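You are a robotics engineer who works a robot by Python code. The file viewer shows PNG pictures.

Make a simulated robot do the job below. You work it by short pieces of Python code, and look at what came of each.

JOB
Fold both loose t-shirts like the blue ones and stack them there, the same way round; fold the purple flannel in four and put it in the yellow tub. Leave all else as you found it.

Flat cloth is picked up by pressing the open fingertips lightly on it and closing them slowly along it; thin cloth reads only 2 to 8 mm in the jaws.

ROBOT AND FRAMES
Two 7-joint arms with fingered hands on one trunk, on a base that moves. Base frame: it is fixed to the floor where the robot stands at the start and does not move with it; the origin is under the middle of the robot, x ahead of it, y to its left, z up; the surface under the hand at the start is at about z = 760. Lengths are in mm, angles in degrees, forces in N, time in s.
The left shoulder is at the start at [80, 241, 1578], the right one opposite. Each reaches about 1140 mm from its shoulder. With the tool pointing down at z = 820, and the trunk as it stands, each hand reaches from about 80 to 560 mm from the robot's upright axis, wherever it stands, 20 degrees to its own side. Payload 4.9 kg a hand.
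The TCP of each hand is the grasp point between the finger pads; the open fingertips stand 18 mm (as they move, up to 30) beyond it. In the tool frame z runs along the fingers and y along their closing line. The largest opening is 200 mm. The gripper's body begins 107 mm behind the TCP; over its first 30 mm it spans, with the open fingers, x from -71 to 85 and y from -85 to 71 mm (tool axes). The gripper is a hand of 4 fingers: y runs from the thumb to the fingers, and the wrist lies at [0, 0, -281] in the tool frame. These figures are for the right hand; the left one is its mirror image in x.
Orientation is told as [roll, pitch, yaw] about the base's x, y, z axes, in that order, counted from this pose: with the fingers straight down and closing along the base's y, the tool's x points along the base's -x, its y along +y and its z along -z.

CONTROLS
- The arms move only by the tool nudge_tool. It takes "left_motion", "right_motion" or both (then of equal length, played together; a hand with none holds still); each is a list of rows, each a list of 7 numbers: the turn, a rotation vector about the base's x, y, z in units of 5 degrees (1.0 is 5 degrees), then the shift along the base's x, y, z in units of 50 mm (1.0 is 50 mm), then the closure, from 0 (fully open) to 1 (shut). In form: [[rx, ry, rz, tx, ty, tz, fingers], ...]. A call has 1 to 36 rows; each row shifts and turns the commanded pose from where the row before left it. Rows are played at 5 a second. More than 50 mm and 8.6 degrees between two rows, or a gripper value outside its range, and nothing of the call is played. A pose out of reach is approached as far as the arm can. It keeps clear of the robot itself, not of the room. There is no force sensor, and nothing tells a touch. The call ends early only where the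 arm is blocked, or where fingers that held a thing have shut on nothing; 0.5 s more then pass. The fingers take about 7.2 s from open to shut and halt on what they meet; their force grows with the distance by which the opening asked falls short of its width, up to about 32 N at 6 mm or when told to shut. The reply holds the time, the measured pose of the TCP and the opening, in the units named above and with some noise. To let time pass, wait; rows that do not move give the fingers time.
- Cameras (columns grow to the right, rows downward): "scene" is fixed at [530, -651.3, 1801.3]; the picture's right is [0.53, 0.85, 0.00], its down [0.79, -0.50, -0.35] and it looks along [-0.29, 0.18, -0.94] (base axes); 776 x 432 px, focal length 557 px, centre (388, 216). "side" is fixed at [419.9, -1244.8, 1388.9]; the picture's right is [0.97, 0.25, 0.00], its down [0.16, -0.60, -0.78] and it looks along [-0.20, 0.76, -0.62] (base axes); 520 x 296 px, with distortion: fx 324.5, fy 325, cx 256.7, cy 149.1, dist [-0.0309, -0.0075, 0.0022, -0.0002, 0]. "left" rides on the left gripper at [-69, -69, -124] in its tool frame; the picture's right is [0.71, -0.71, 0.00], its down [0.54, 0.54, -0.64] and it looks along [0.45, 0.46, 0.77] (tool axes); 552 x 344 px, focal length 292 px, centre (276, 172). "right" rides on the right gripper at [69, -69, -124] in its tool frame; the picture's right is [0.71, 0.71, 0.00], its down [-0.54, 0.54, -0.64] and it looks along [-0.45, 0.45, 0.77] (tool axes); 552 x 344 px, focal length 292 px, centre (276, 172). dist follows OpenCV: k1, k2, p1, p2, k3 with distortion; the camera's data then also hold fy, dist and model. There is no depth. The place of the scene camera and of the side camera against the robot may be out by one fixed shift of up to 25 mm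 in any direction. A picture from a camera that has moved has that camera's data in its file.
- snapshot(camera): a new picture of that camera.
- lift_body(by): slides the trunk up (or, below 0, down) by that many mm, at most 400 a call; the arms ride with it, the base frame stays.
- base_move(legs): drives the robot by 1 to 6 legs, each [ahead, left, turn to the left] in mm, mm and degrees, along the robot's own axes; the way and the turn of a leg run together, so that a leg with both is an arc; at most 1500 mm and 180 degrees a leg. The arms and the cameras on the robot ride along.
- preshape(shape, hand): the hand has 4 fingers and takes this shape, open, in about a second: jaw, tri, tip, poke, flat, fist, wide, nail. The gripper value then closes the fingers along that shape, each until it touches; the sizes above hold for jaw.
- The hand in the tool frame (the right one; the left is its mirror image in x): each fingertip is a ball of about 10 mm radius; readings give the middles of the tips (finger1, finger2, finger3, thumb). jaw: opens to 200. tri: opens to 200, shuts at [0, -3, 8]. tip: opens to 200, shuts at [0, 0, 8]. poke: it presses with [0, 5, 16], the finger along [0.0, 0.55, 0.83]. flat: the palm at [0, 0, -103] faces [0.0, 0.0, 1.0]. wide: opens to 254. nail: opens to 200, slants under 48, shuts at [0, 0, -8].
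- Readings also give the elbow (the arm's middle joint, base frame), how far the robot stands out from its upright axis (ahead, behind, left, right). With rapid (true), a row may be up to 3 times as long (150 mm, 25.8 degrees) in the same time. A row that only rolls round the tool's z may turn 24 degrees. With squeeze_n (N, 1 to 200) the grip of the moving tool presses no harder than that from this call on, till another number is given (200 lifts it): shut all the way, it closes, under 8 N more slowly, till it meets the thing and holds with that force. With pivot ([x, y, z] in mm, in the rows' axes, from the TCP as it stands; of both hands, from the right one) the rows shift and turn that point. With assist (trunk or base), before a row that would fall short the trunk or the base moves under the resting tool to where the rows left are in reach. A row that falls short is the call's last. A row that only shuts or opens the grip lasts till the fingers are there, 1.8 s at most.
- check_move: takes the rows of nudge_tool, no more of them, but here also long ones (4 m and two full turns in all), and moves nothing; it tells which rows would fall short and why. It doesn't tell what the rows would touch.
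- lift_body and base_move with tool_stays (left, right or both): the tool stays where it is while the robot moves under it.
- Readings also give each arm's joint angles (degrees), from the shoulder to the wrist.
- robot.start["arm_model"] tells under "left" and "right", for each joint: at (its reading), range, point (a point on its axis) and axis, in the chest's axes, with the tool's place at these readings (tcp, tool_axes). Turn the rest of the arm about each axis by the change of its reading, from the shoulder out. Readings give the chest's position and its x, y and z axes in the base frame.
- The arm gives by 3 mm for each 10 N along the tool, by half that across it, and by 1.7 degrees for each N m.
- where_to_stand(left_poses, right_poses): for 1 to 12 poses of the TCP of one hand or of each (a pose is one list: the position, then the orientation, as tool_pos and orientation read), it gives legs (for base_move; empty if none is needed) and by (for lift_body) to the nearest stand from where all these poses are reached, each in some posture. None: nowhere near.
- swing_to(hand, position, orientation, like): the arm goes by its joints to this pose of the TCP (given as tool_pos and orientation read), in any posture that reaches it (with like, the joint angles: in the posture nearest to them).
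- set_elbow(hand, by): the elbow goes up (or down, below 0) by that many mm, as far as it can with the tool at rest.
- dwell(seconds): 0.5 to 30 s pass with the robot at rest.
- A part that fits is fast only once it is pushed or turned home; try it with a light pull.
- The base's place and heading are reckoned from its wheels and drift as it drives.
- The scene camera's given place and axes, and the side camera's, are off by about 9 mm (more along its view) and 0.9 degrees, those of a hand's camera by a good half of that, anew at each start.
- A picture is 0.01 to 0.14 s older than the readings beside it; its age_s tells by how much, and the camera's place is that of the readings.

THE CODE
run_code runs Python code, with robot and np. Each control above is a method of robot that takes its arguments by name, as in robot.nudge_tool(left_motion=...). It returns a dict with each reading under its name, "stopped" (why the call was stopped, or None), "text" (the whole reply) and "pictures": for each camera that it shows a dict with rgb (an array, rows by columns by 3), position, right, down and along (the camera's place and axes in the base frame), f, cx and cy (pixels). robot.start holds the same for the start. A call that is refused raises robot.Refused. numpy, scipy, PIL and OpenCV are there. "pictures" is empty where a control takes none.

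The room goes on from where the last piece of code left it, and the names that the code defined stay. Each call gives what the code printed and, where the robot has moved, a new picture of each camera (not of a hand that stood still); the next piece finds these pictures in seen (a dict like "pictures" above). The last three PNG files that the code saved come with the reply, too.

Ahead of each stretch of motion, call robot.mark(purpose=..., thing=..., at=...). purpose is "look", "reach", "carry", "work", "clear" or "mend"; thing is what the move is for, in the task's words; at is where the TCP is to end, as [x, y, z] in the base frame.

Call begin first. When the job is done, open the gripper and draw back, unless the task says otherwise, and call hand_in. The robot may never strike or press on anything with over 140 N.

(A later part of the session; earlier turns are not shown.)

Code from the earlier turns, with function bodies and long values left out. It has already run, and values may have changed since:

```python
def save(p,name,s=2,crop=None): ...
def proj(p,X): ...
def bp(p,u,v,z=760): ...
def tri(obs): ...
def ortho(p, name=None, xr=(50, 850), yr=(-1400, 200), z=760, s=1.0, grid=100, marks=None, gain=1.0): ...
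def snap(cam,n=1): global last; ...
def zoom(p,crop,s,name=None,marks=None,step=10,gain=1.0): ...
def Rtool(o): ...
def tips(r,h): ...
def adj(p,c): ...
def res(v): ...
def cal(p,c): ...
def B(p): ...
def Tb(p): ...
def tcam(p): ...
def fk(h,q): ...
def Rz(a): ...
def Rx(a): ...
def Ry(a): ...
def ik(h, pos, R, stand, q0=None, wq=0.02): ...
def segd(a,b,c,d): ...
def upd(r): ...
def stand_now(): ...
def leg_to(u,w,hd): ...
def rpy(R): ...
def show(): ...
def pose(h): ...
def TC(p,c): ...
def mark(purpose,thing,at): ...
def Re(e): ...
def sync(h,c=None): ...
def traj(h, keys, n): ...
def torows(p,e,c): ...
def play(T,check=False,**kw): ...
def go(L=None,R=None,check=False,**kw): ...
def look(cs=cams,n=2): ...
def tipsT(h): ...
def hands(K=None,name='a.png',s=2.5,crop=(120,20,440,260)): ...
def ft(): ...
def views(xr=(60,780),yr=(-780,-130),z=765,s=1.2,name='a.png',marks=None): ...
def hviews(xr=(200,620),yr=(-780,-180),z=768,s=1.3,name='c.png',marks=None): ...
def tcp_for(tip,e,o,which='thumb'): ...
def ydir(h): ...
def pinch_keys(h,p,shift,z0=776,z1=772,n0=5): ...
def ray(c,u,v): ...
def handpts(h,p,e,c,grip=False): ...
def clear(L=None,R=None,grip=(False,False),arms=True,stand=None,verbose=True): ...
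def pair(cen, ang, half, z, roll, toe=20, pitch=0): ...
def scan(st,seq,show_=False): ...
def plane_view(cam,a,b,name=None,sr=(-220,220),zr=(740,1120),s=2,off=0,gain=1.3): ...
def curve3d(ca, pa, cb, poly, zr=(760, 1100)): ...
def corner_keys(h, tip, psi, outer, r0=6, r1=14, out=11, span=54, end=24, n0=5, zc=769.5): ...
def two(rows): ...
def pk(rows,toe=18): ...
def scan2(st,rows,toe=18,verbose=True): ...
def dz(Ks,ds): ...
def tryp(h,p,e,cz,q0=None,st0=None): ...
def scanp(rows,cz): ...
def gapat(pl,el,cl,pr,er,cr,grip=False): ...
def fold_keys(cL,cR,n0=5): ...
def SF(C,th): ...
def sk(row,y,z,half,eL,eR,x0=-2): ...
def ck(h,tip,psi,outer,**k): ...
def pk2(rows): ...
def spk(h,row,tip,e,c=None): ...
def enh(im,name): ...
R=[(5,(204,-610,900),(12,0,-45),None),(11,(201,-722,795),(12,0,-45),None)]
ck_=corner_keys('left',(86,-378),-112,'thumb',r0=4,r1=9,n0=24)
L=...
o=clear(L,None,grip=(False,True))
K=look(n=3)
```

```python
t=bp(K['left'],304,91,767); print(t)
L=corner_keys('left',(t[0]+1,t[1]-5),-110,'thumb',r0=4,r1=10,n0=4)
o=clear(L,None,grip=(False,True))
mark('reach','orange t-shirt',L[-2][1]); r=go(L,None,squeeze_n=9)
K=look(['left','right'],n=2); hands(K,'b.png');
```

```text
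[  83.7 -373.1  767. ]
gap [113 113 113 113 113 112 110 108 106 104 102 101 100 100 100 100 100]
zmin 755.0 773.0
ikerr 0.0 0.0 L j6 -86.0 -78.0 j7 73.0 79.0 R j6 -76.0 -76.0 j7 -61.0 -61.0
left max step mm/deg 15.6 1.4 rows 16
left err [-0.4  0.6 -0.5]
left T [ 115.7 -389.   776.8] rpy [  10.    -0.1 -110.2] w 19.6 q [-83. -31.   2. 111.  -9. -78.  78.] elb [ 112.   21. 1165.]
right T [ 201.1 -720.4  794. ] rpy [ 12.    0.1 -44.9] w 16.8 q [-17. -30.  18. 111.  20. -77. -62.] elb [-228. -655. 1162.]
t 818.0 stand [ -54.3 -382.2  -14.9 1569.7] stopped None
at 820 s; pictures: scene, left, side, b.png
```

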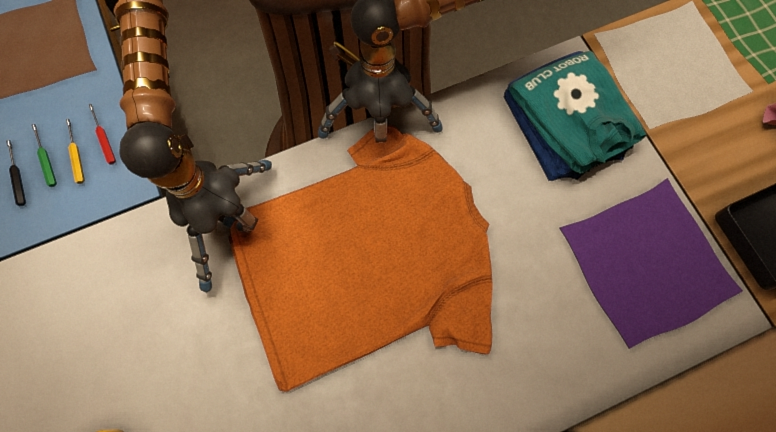

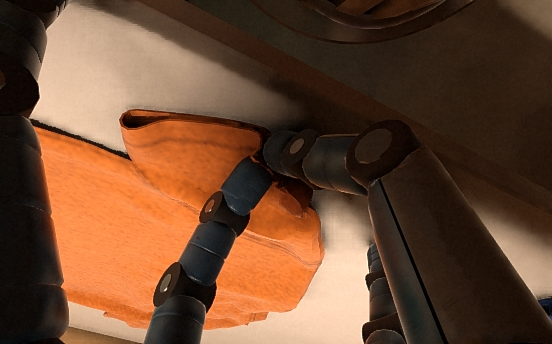

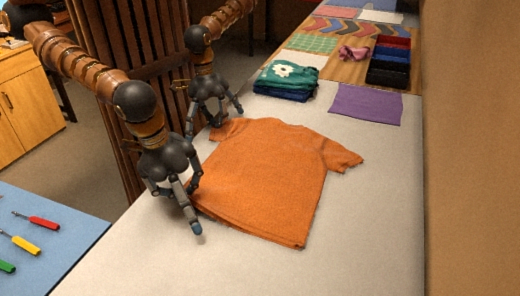

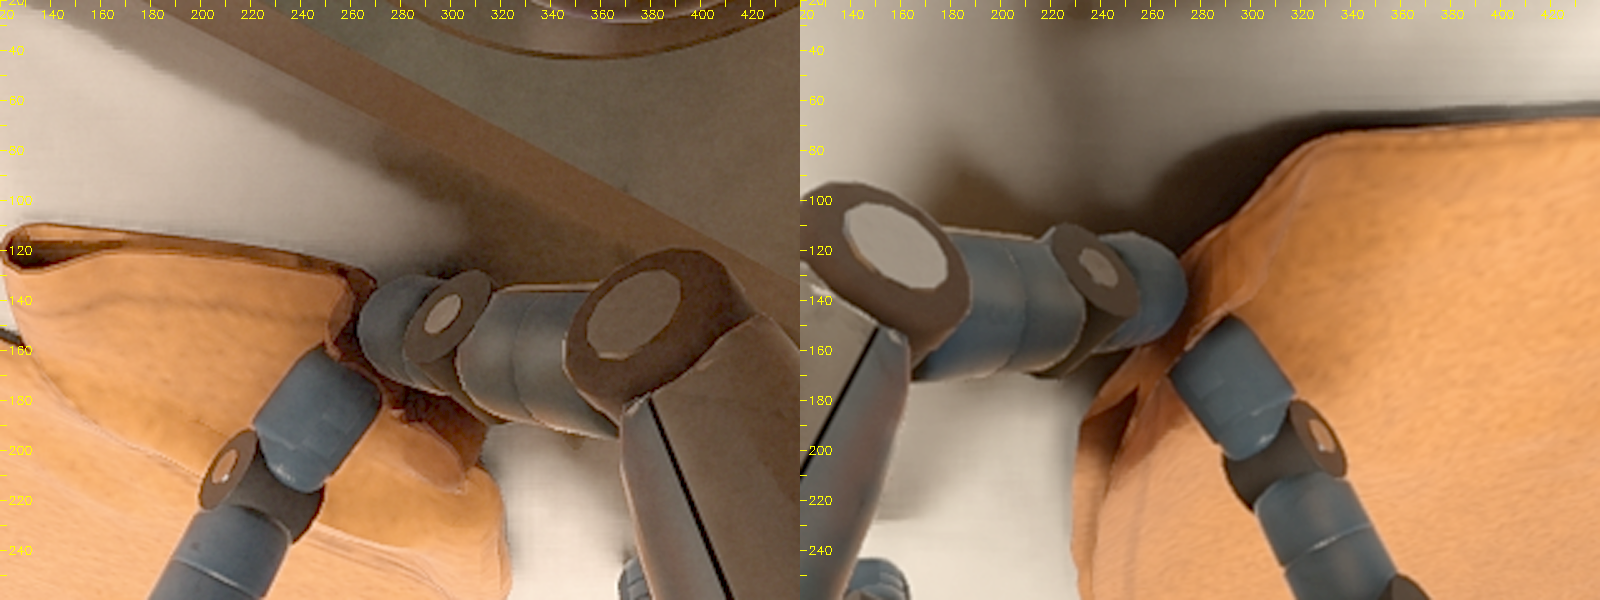

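```python
L=[(4,(150,-388,845),(6,0,-104),None),(9,(245,-388,890),(0,0,-92),None),(14,(335,-388,858),(-8,0,-79),None),(18,(381,-388,805),(-12,0,-73),None)]
R=[(4,(213,-732,815),(9,0,-58),None),(9,(254,-739,830),(2,0,-85),None),(14,(296,-740,817),(-6,0,-110),None),(18,(317,-738,797),(-10,0,-122),None)]
o=clear(L,R,grip=(True,True))
if o[:,1].min()>15 and o[:,4:6].max()<2:
    mark('work','orange t-shirt',L[-1][1]); r=go(L,R)
K=look(n=3); ortho(K['scene'],'a.png',xr=(50,720),yr=(-900,-100),z=772,s=1.6,gain=1.2); hands(K,'b.png',s=1.5,crop=(0,0,552,344)); zoom(K['side'],(170,80,400,270),4.5,'c.png',gain=1.3);
```

```text
gap [120 118 115 113 109 105  99  95  92  90  89  91  94  98 103 108 108 108 108]
zmin 756.0 773.0
ikerr 0.0 0.0 L j6 -100.0 -78.0 j7 55.0 79.0 R j6 -99.0 -76.0 j7 -61.0 15.0
left max step mm/deg 25.0 3.3 rows 18
right max step mm/deg 9.9 6.0 rows 18
left err [ 0.1  1.1 -1. ]
right err [ 0.3  1.4 -1.3]
left T [ 381.1 -386.9  804. ] rpy [-11.9   0.1 -73. ] w 17.2 q [-65.  -9.  43.  96.  16. -96.  55.] elb [ 105. -128. 1124.]
right T [ 317.3 -736.6  795.7] rpy [ -10.    -0.2 -121.8] w 16.8 q [ -3.  -4.   6.  94.   3. -99.  14.] elb [ -35. -642. 1121.]
t 826.0 stand [ -54.3 -382.2  -14.9 1570.1] stopped None
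at 832 s; pictures: scene, right, left, side, a.png, b.png, c.png
```

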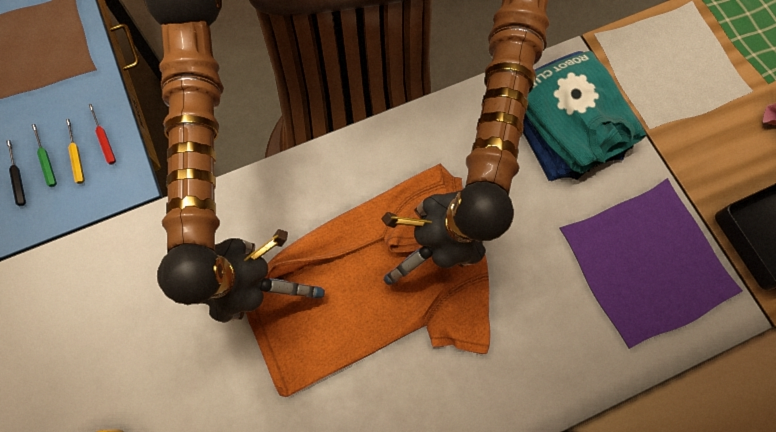

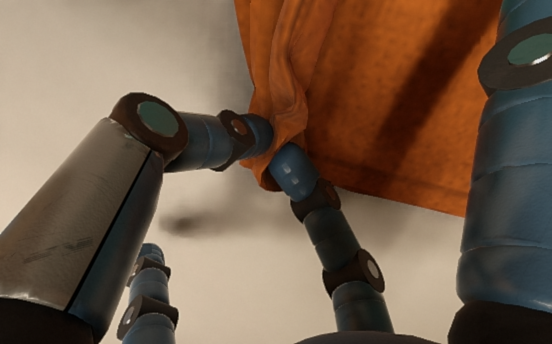

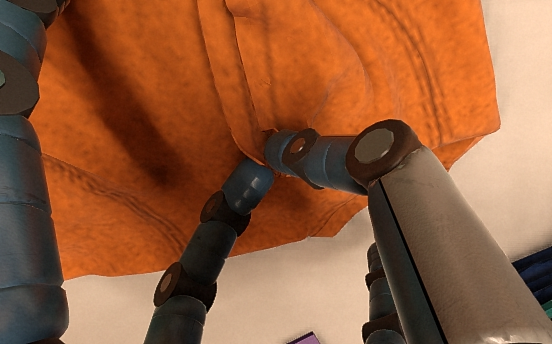

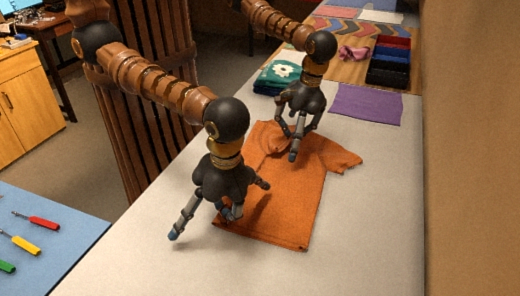

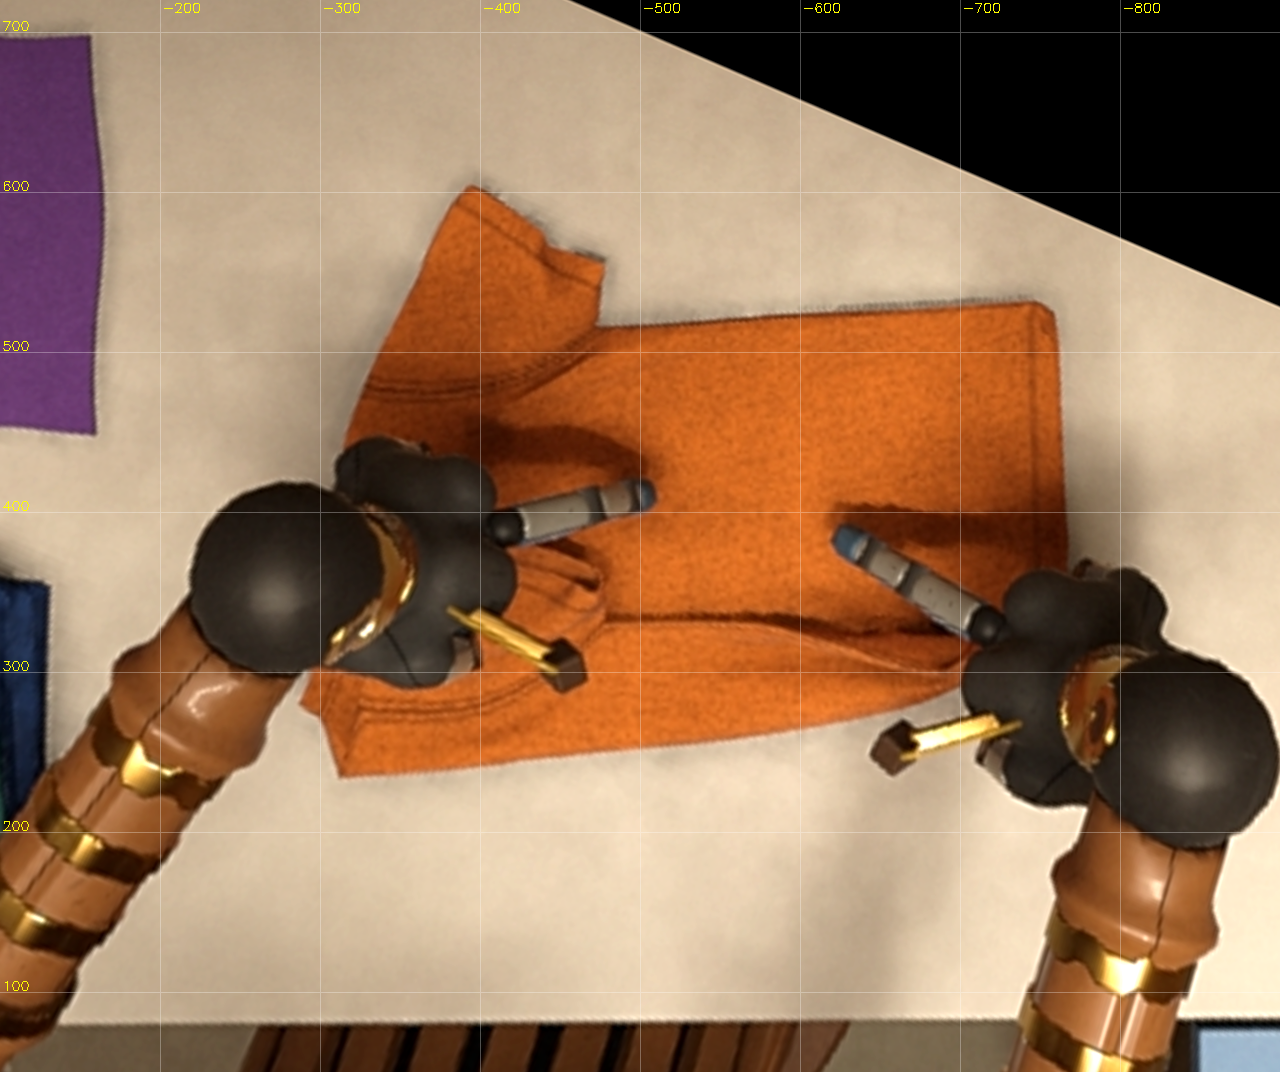

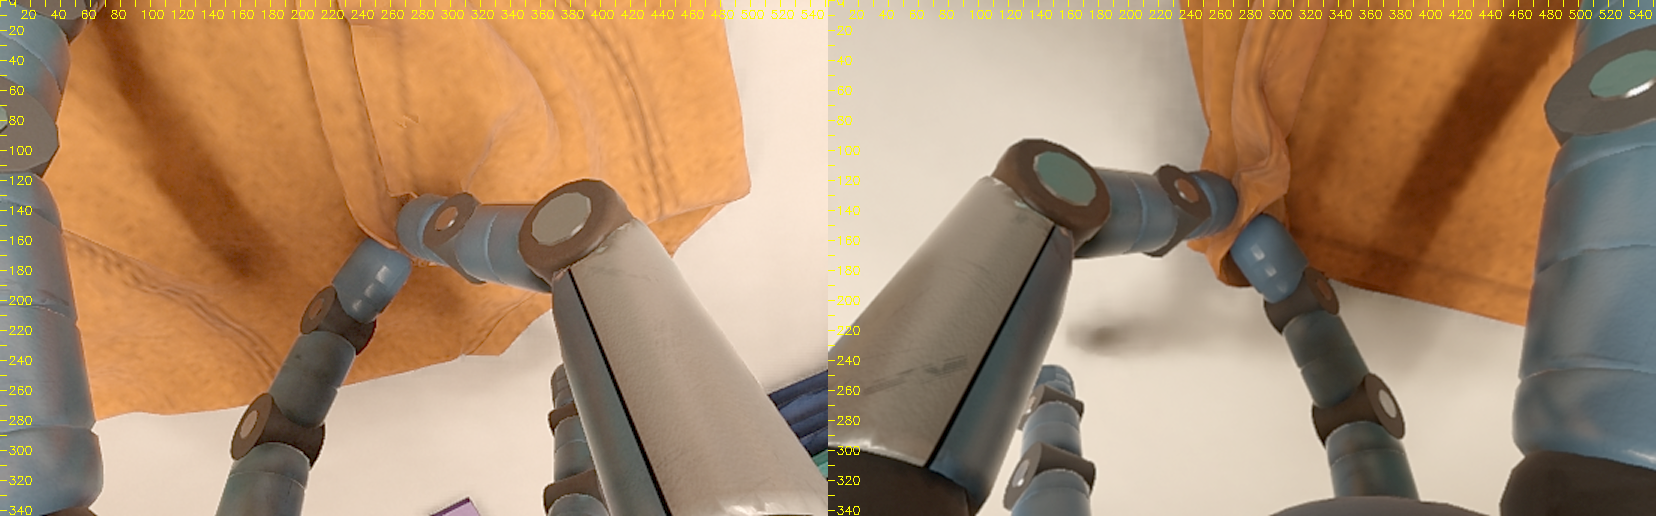

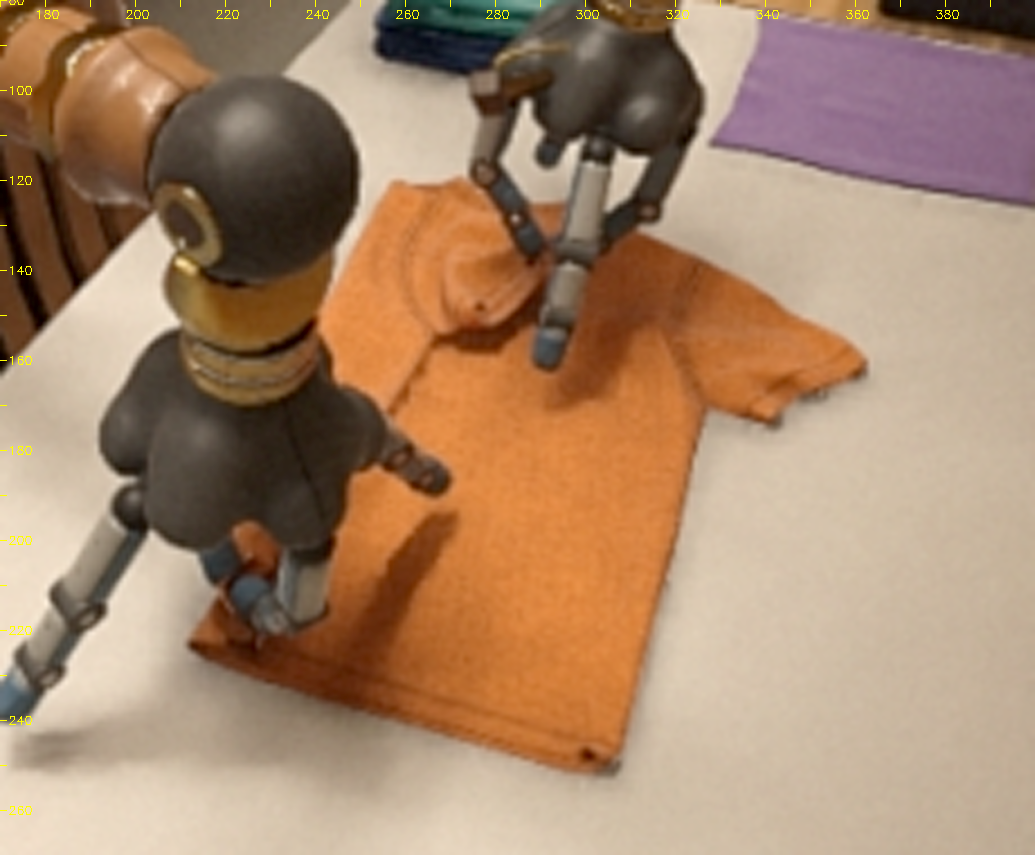

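```python
print([bp(K['side'],u,v,768).round() for u,v in [(212,223),(306,249),(257,121)]])
print([bp(K['right'],u,v,z_).round() for u,v,z_ in [(235,0,768),(255,88,768),(246,125,768),(263,188,770),(275,62,795),(290,0,785),(305,120,795),(315,40,775),(332,0,775)]])
enh(zoom(K['right'],(200,0,360,210),5.5,None,gain=1.5),'a.png')
```

```text
[array([ 301., -765.,  768.]), array([ 528., -751.,  768.]), array([ 234., -314.,  768.])]
[array([ 280., -673.,  768.]), array([ 298., -712.,  768.]), array([ 298., -735.,  768.]), array([ 317., -776.,  770.]), array([ 308., -689.,  795.]), array([ 307., -665.,  785.]), array([ 328., -711.,  795.]), array([ 323., -679.,  775.]), array([ 325., -661.,  775.])]
at 832 s; pictures: a.png
```

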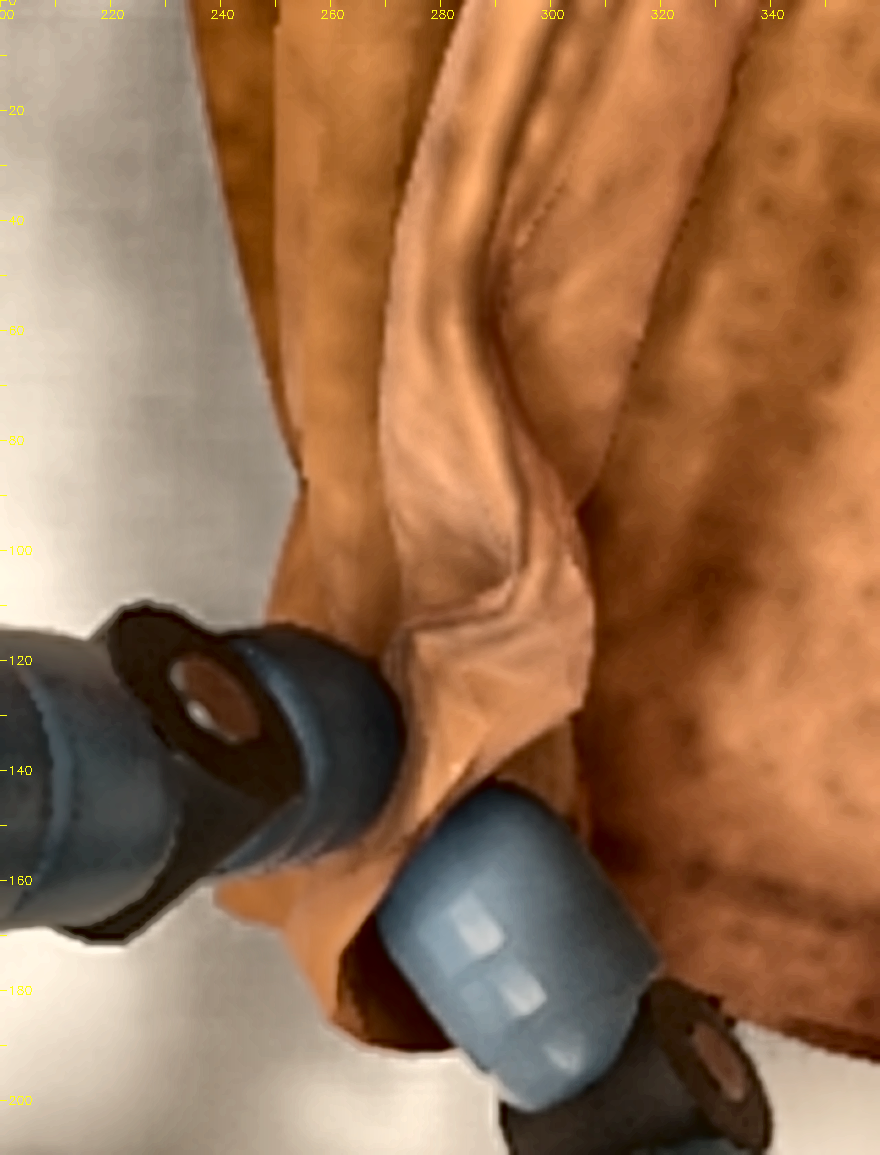

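```python
R=[(4,(298,-735,866),(-2,0,-105),None),(8,(238,-735,852),(4,0,-85),None),(12,(290,-738,846),(-10,0,-95),None),(15,(330,-738,824),(-18,0,-104),None),(18,(348,-737,802),(-22,0,-110),None)]
L=[(10,None,None,None),(18,(396,-388,804),(-16,0,-73),None)]
o=clear(L,R,grip=(True,True))
if o[:,1].min()>15 and o[:,4:6].max()<2:
    mark('mend','orange t-shirt',R[-1][1]); r=go(L,R)
K=look(n=3); ortho(K['scene'],'a.png',xr=(150,650),yr=(-900,-200),z=772,s=2,gain=1.2,grid=50); hands(K,'b.png',s=1.5,crop=(0,0,552,344)); print([bp(K['side'],u,v,768).round() for u,v in [(212,223)]]); zoom(K['side'],(170,80,400,270),4.5,'c.png',gain=1.3);
```

```text
gap [108 109 114 113 107 111 127 147 157 151 138 126 120 120 124 117 112 108 107]
zmin 782.0 775.0
ikerr 0.0 0.0 L j6 -100.0 -96.0 j7 49.0 55.0 R j6 -109.0 -90.0 j7 -20.0 15.0
left max step mm/deg 2.8 0.7 rows 18
right max step mm/deg 24.5 6.9 rows 18
left err [-0.2  1.  -0.8]
right err [ 0.4  1.4 -1.4]
left T [ 395.8 -387.   803.2] rpy [-15.9  -0.2 -73. ] w 17.2 q [ -63.   -4.   47.   92.   15. -100.   49.] elb [ 112. -158. 1122.]
right T [ 348.4 -735.6  800.6] rpy [ -22.    -0.4 -110.2] w 13.6 q [  -6.    7.    8.   79.    0. -108.    4.] elb [  54. -657. 1132.]
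t 837.4 stand [ -54.3 -382.2  -14.9 1570.1] stopped None
[array([ 301., -765.,  768.])]
at 838 s; pictures: scene, right, left, side, a.png, b.png, c.png
```

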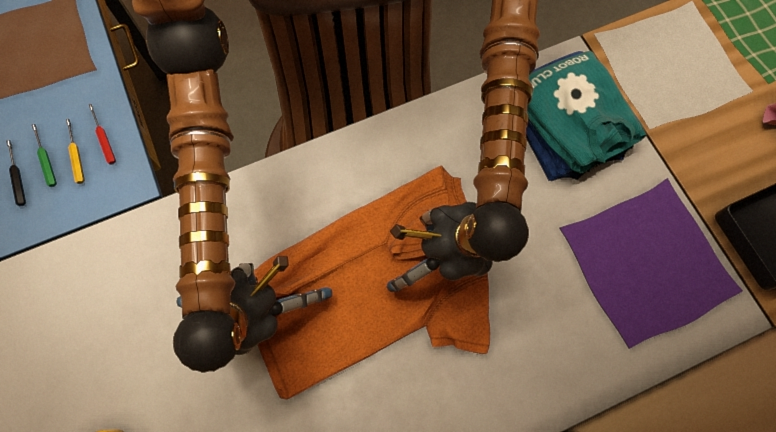

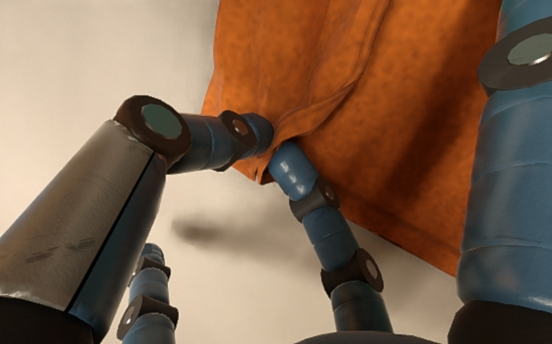

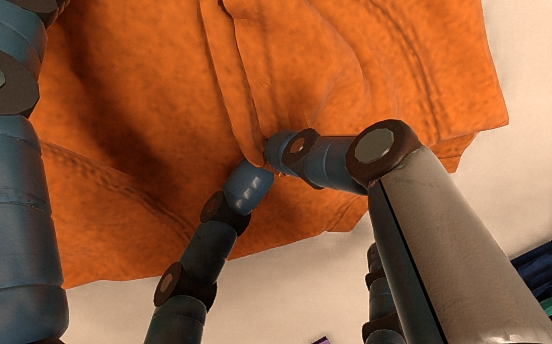

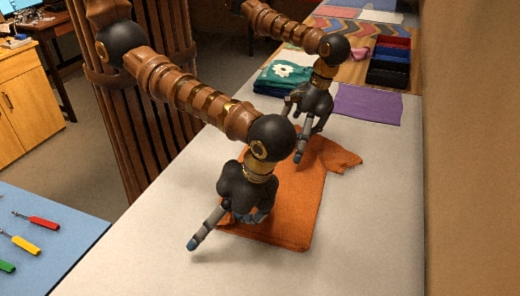

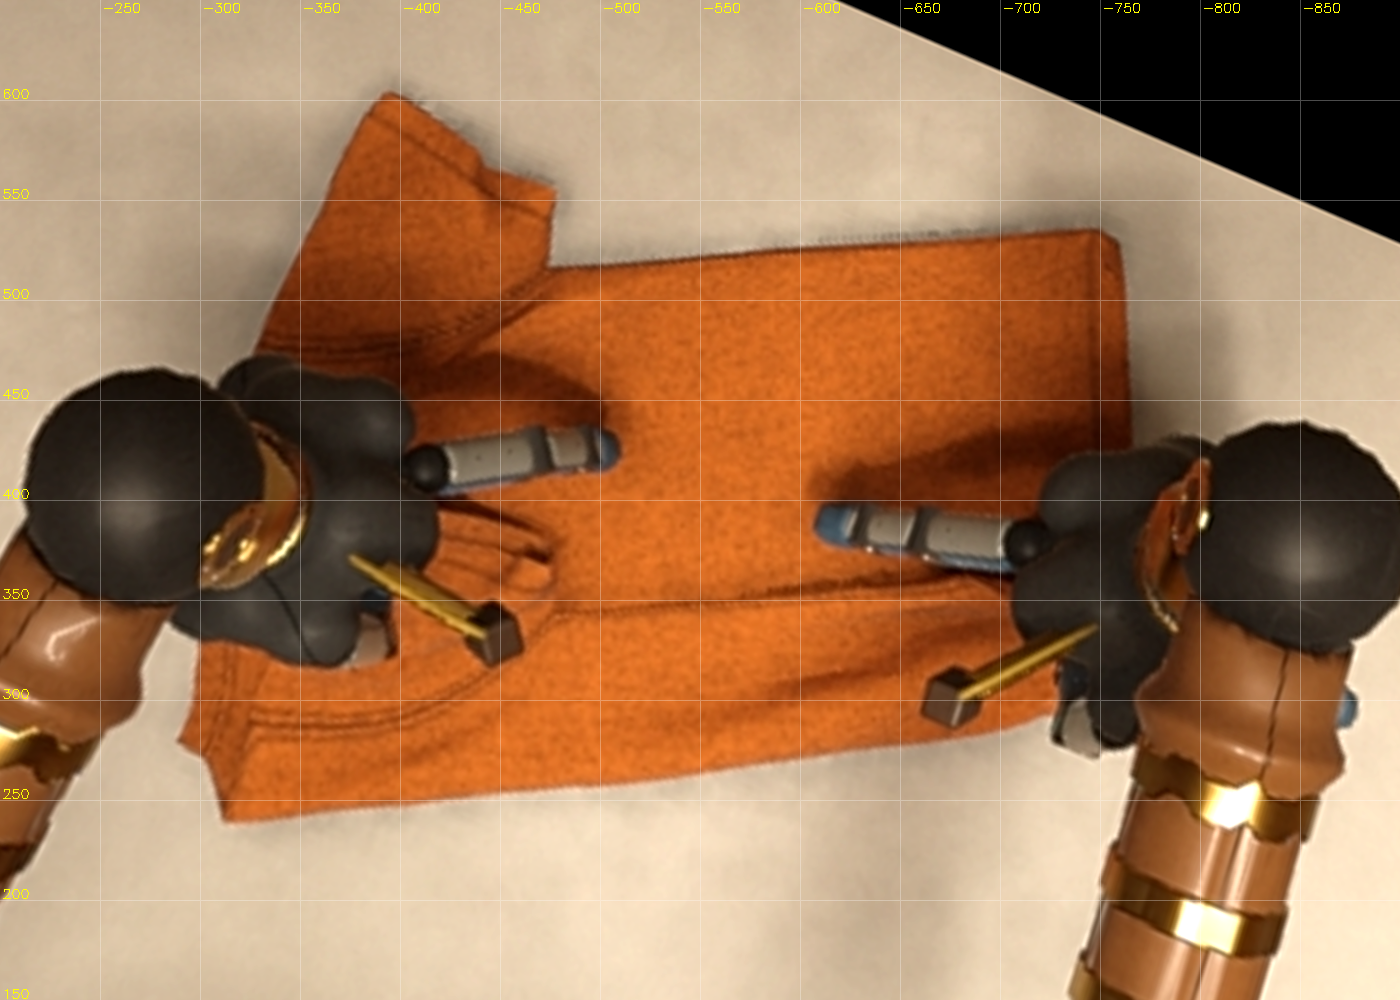

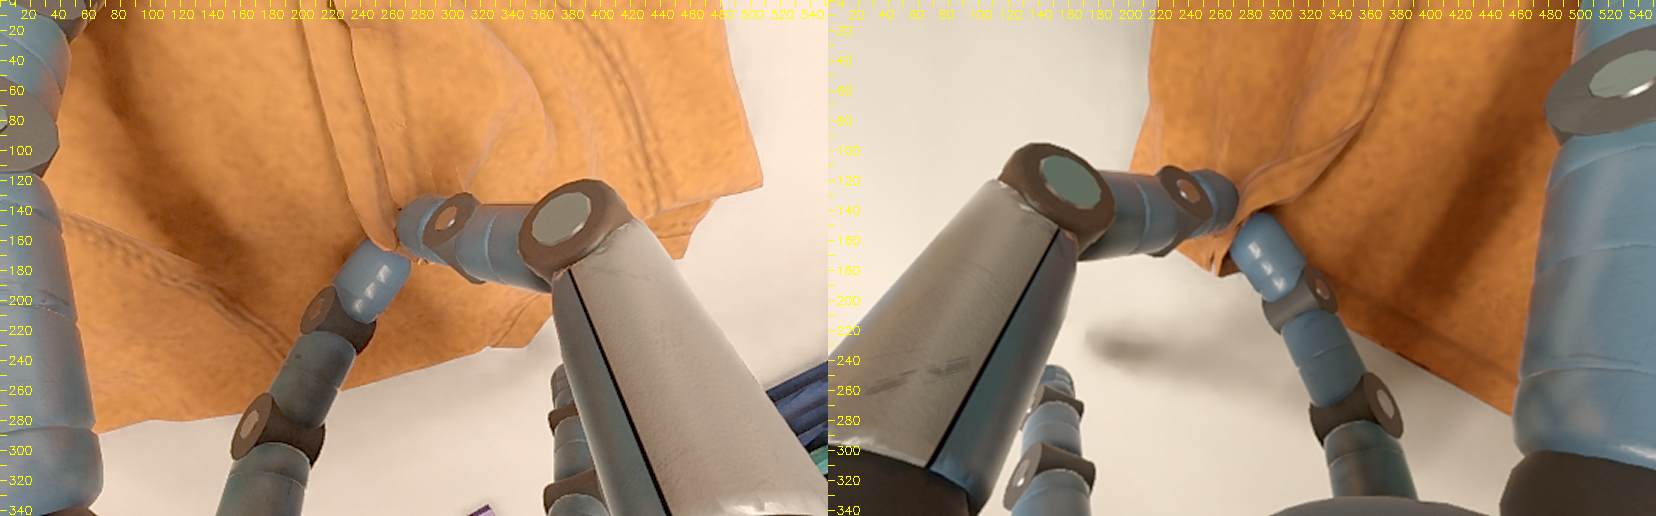

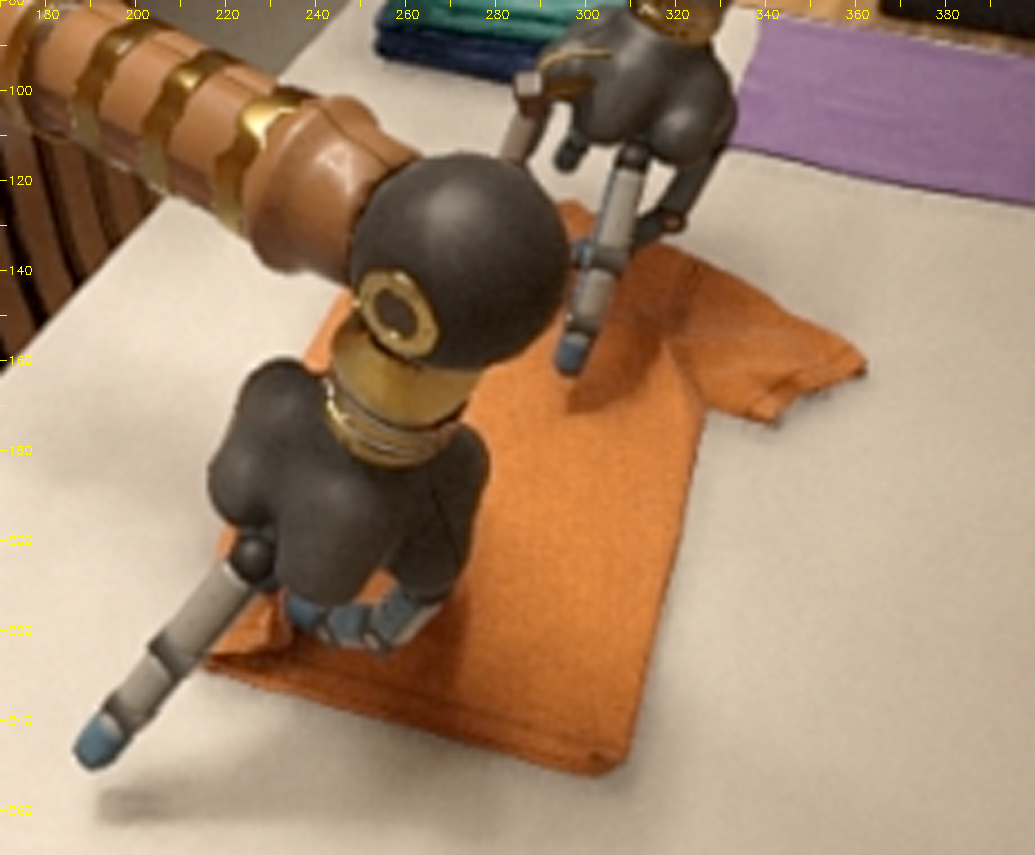

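```python
K=look(n=5)
enh(zoom(K['side'],(200,195,320,265),11,None,gain=1.2,step=5),'a.png'); enh(zoom(K['right'],(180,0,480,300),4,None,gain=1.4),'b.png')
print([bp(K['right'],u,v,z_).round() for u,v,z_ in [(216,0,768),(212,60,768),(200,113,768),(235,167,768),(258,184,768),(460,275,765),(360,228,765)]])
print([bp(K['side'],u,v,766).round() for u,v in [(215,229),(303,252),(309,248)]])
```

```text
[array([ 277., -685.,  768.]), array([ 287., -715.,  768.]), array([ 291., -750.,  768.]), array([ 327., -772.,  768.]), array([ 347., -774.,  768.]), array([ 491., -756.,  765.]), array([ 421., -764.,  765.])]
[array([ 315., -776.,  766.]), array([ 524., -760.,  766.]), array([ 533., -745.,  766.])]
at 838 s; pictures: a.png, b.png
```

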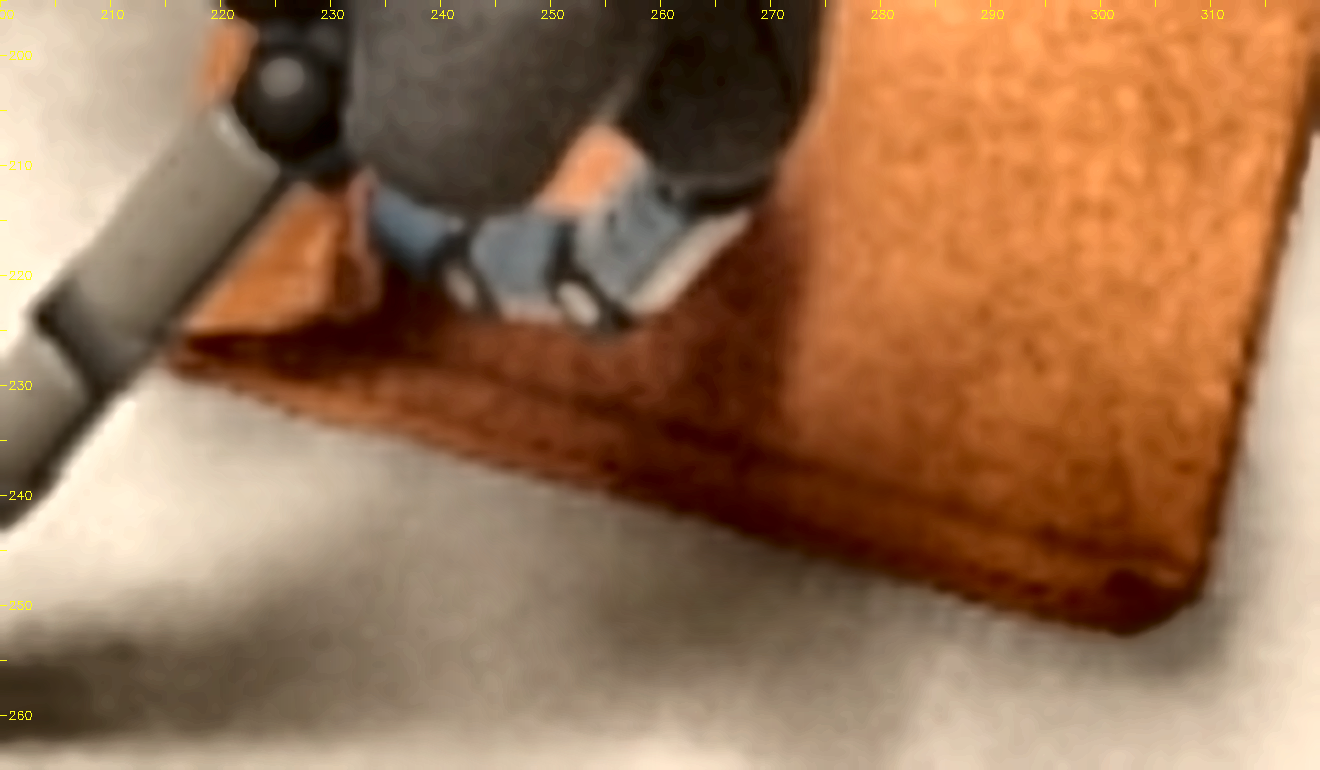

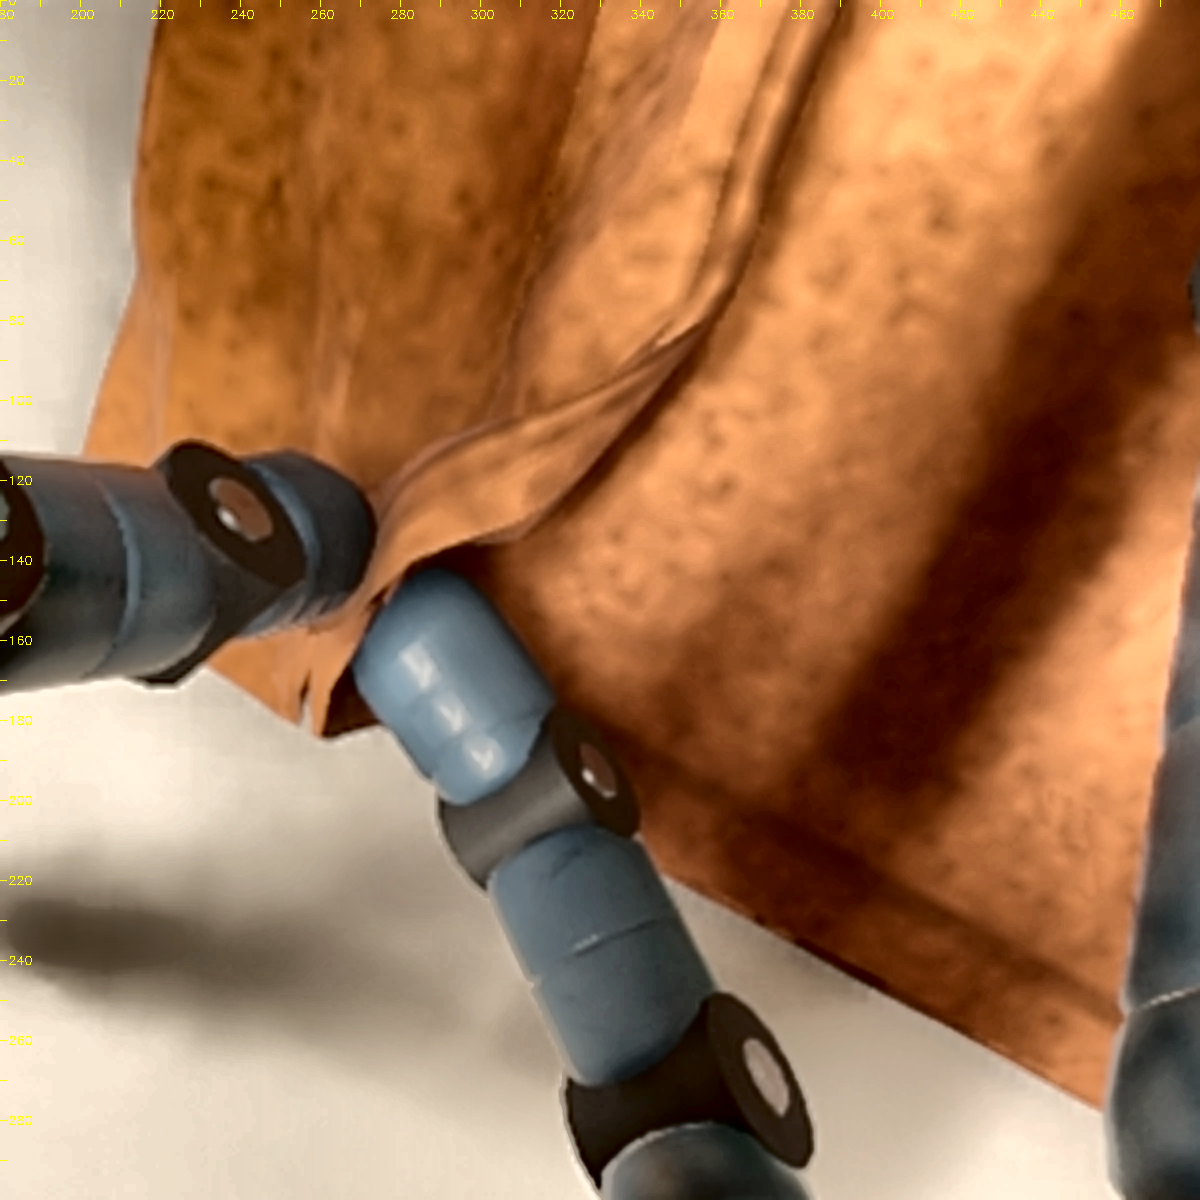

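```python
cl=corner_keys('left',(603,-394),-70,'f2',r0=5,r1=11); cr=corner_keys('right',(531,-755),-131,'f2',r0=6,r1=14)
L=[(4,(408,-388,804),(-16,0,-73),0.85),(7,(440,-388,835),(-12,0,-72),0.83),(15,cl[0][1]+[-6,0,45],cl[0][2],0.83)]
R=[(4,(364,-738,801),(-22,0,-110),0.85),(7,(398,-738,830),(-16,0,-116),0.83),(15,cr[0][1]+[-4,4,45],cr[0][2],0.83)]
o=clear(L,R)
if o[:,1].min()>15 and o[:,4:6].max()<2:
    mark('reach','orange t-shirt',L[-1][1]); r=go(L,R)
K=look(n=3); ortho(K['scene'],'a.png',xr=(150,650),yr=(-900,-200),z=772,s=2,gain=1.2,grid=50); hands(K,'b.png'); zoom(K['side'],(170,80,400,270),4.5,'c.png',gain=1.3);
```

```text
gap [61 61 60 60 60 59 60 61 63 65 67 69 71 72 74 74]
zmin 777.0 772.0
ikerr 0.0 0.0 L j6 -102.0 -93.0 j7 31.0 49.0 R j6 -108.0 -94.0 j7 4.0 27.0
left max step mm/deg 24.1 1.7 rows 15
right max step mm/deg 19.5 3.5 rows 15
left err [-0.2  0.9 -1.2]
right err [-0.2  1.4 -2. ]
left T [ 582.5 -398.3  824.1] rpy [ -5.4   0.1 -70.2] w 34.4 q [-45.  20.  52.  75. -13. -92.  30.] elb [ 201. -309. 1160.]
right T [ 515.4 -739.7  823.8] rpy [  -6.2    0.  -130.8] w 34.8 q [ -9.  18.   9.  70.  -0. -94.  26.] elb [ 137. -662. 1159.]
t 841.1 stand [ -54.3 -382.2  -14.9 1570.3] stopped None
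at 841 s; pictures: scene, right, left, side, a.png, b.png, c.png
```

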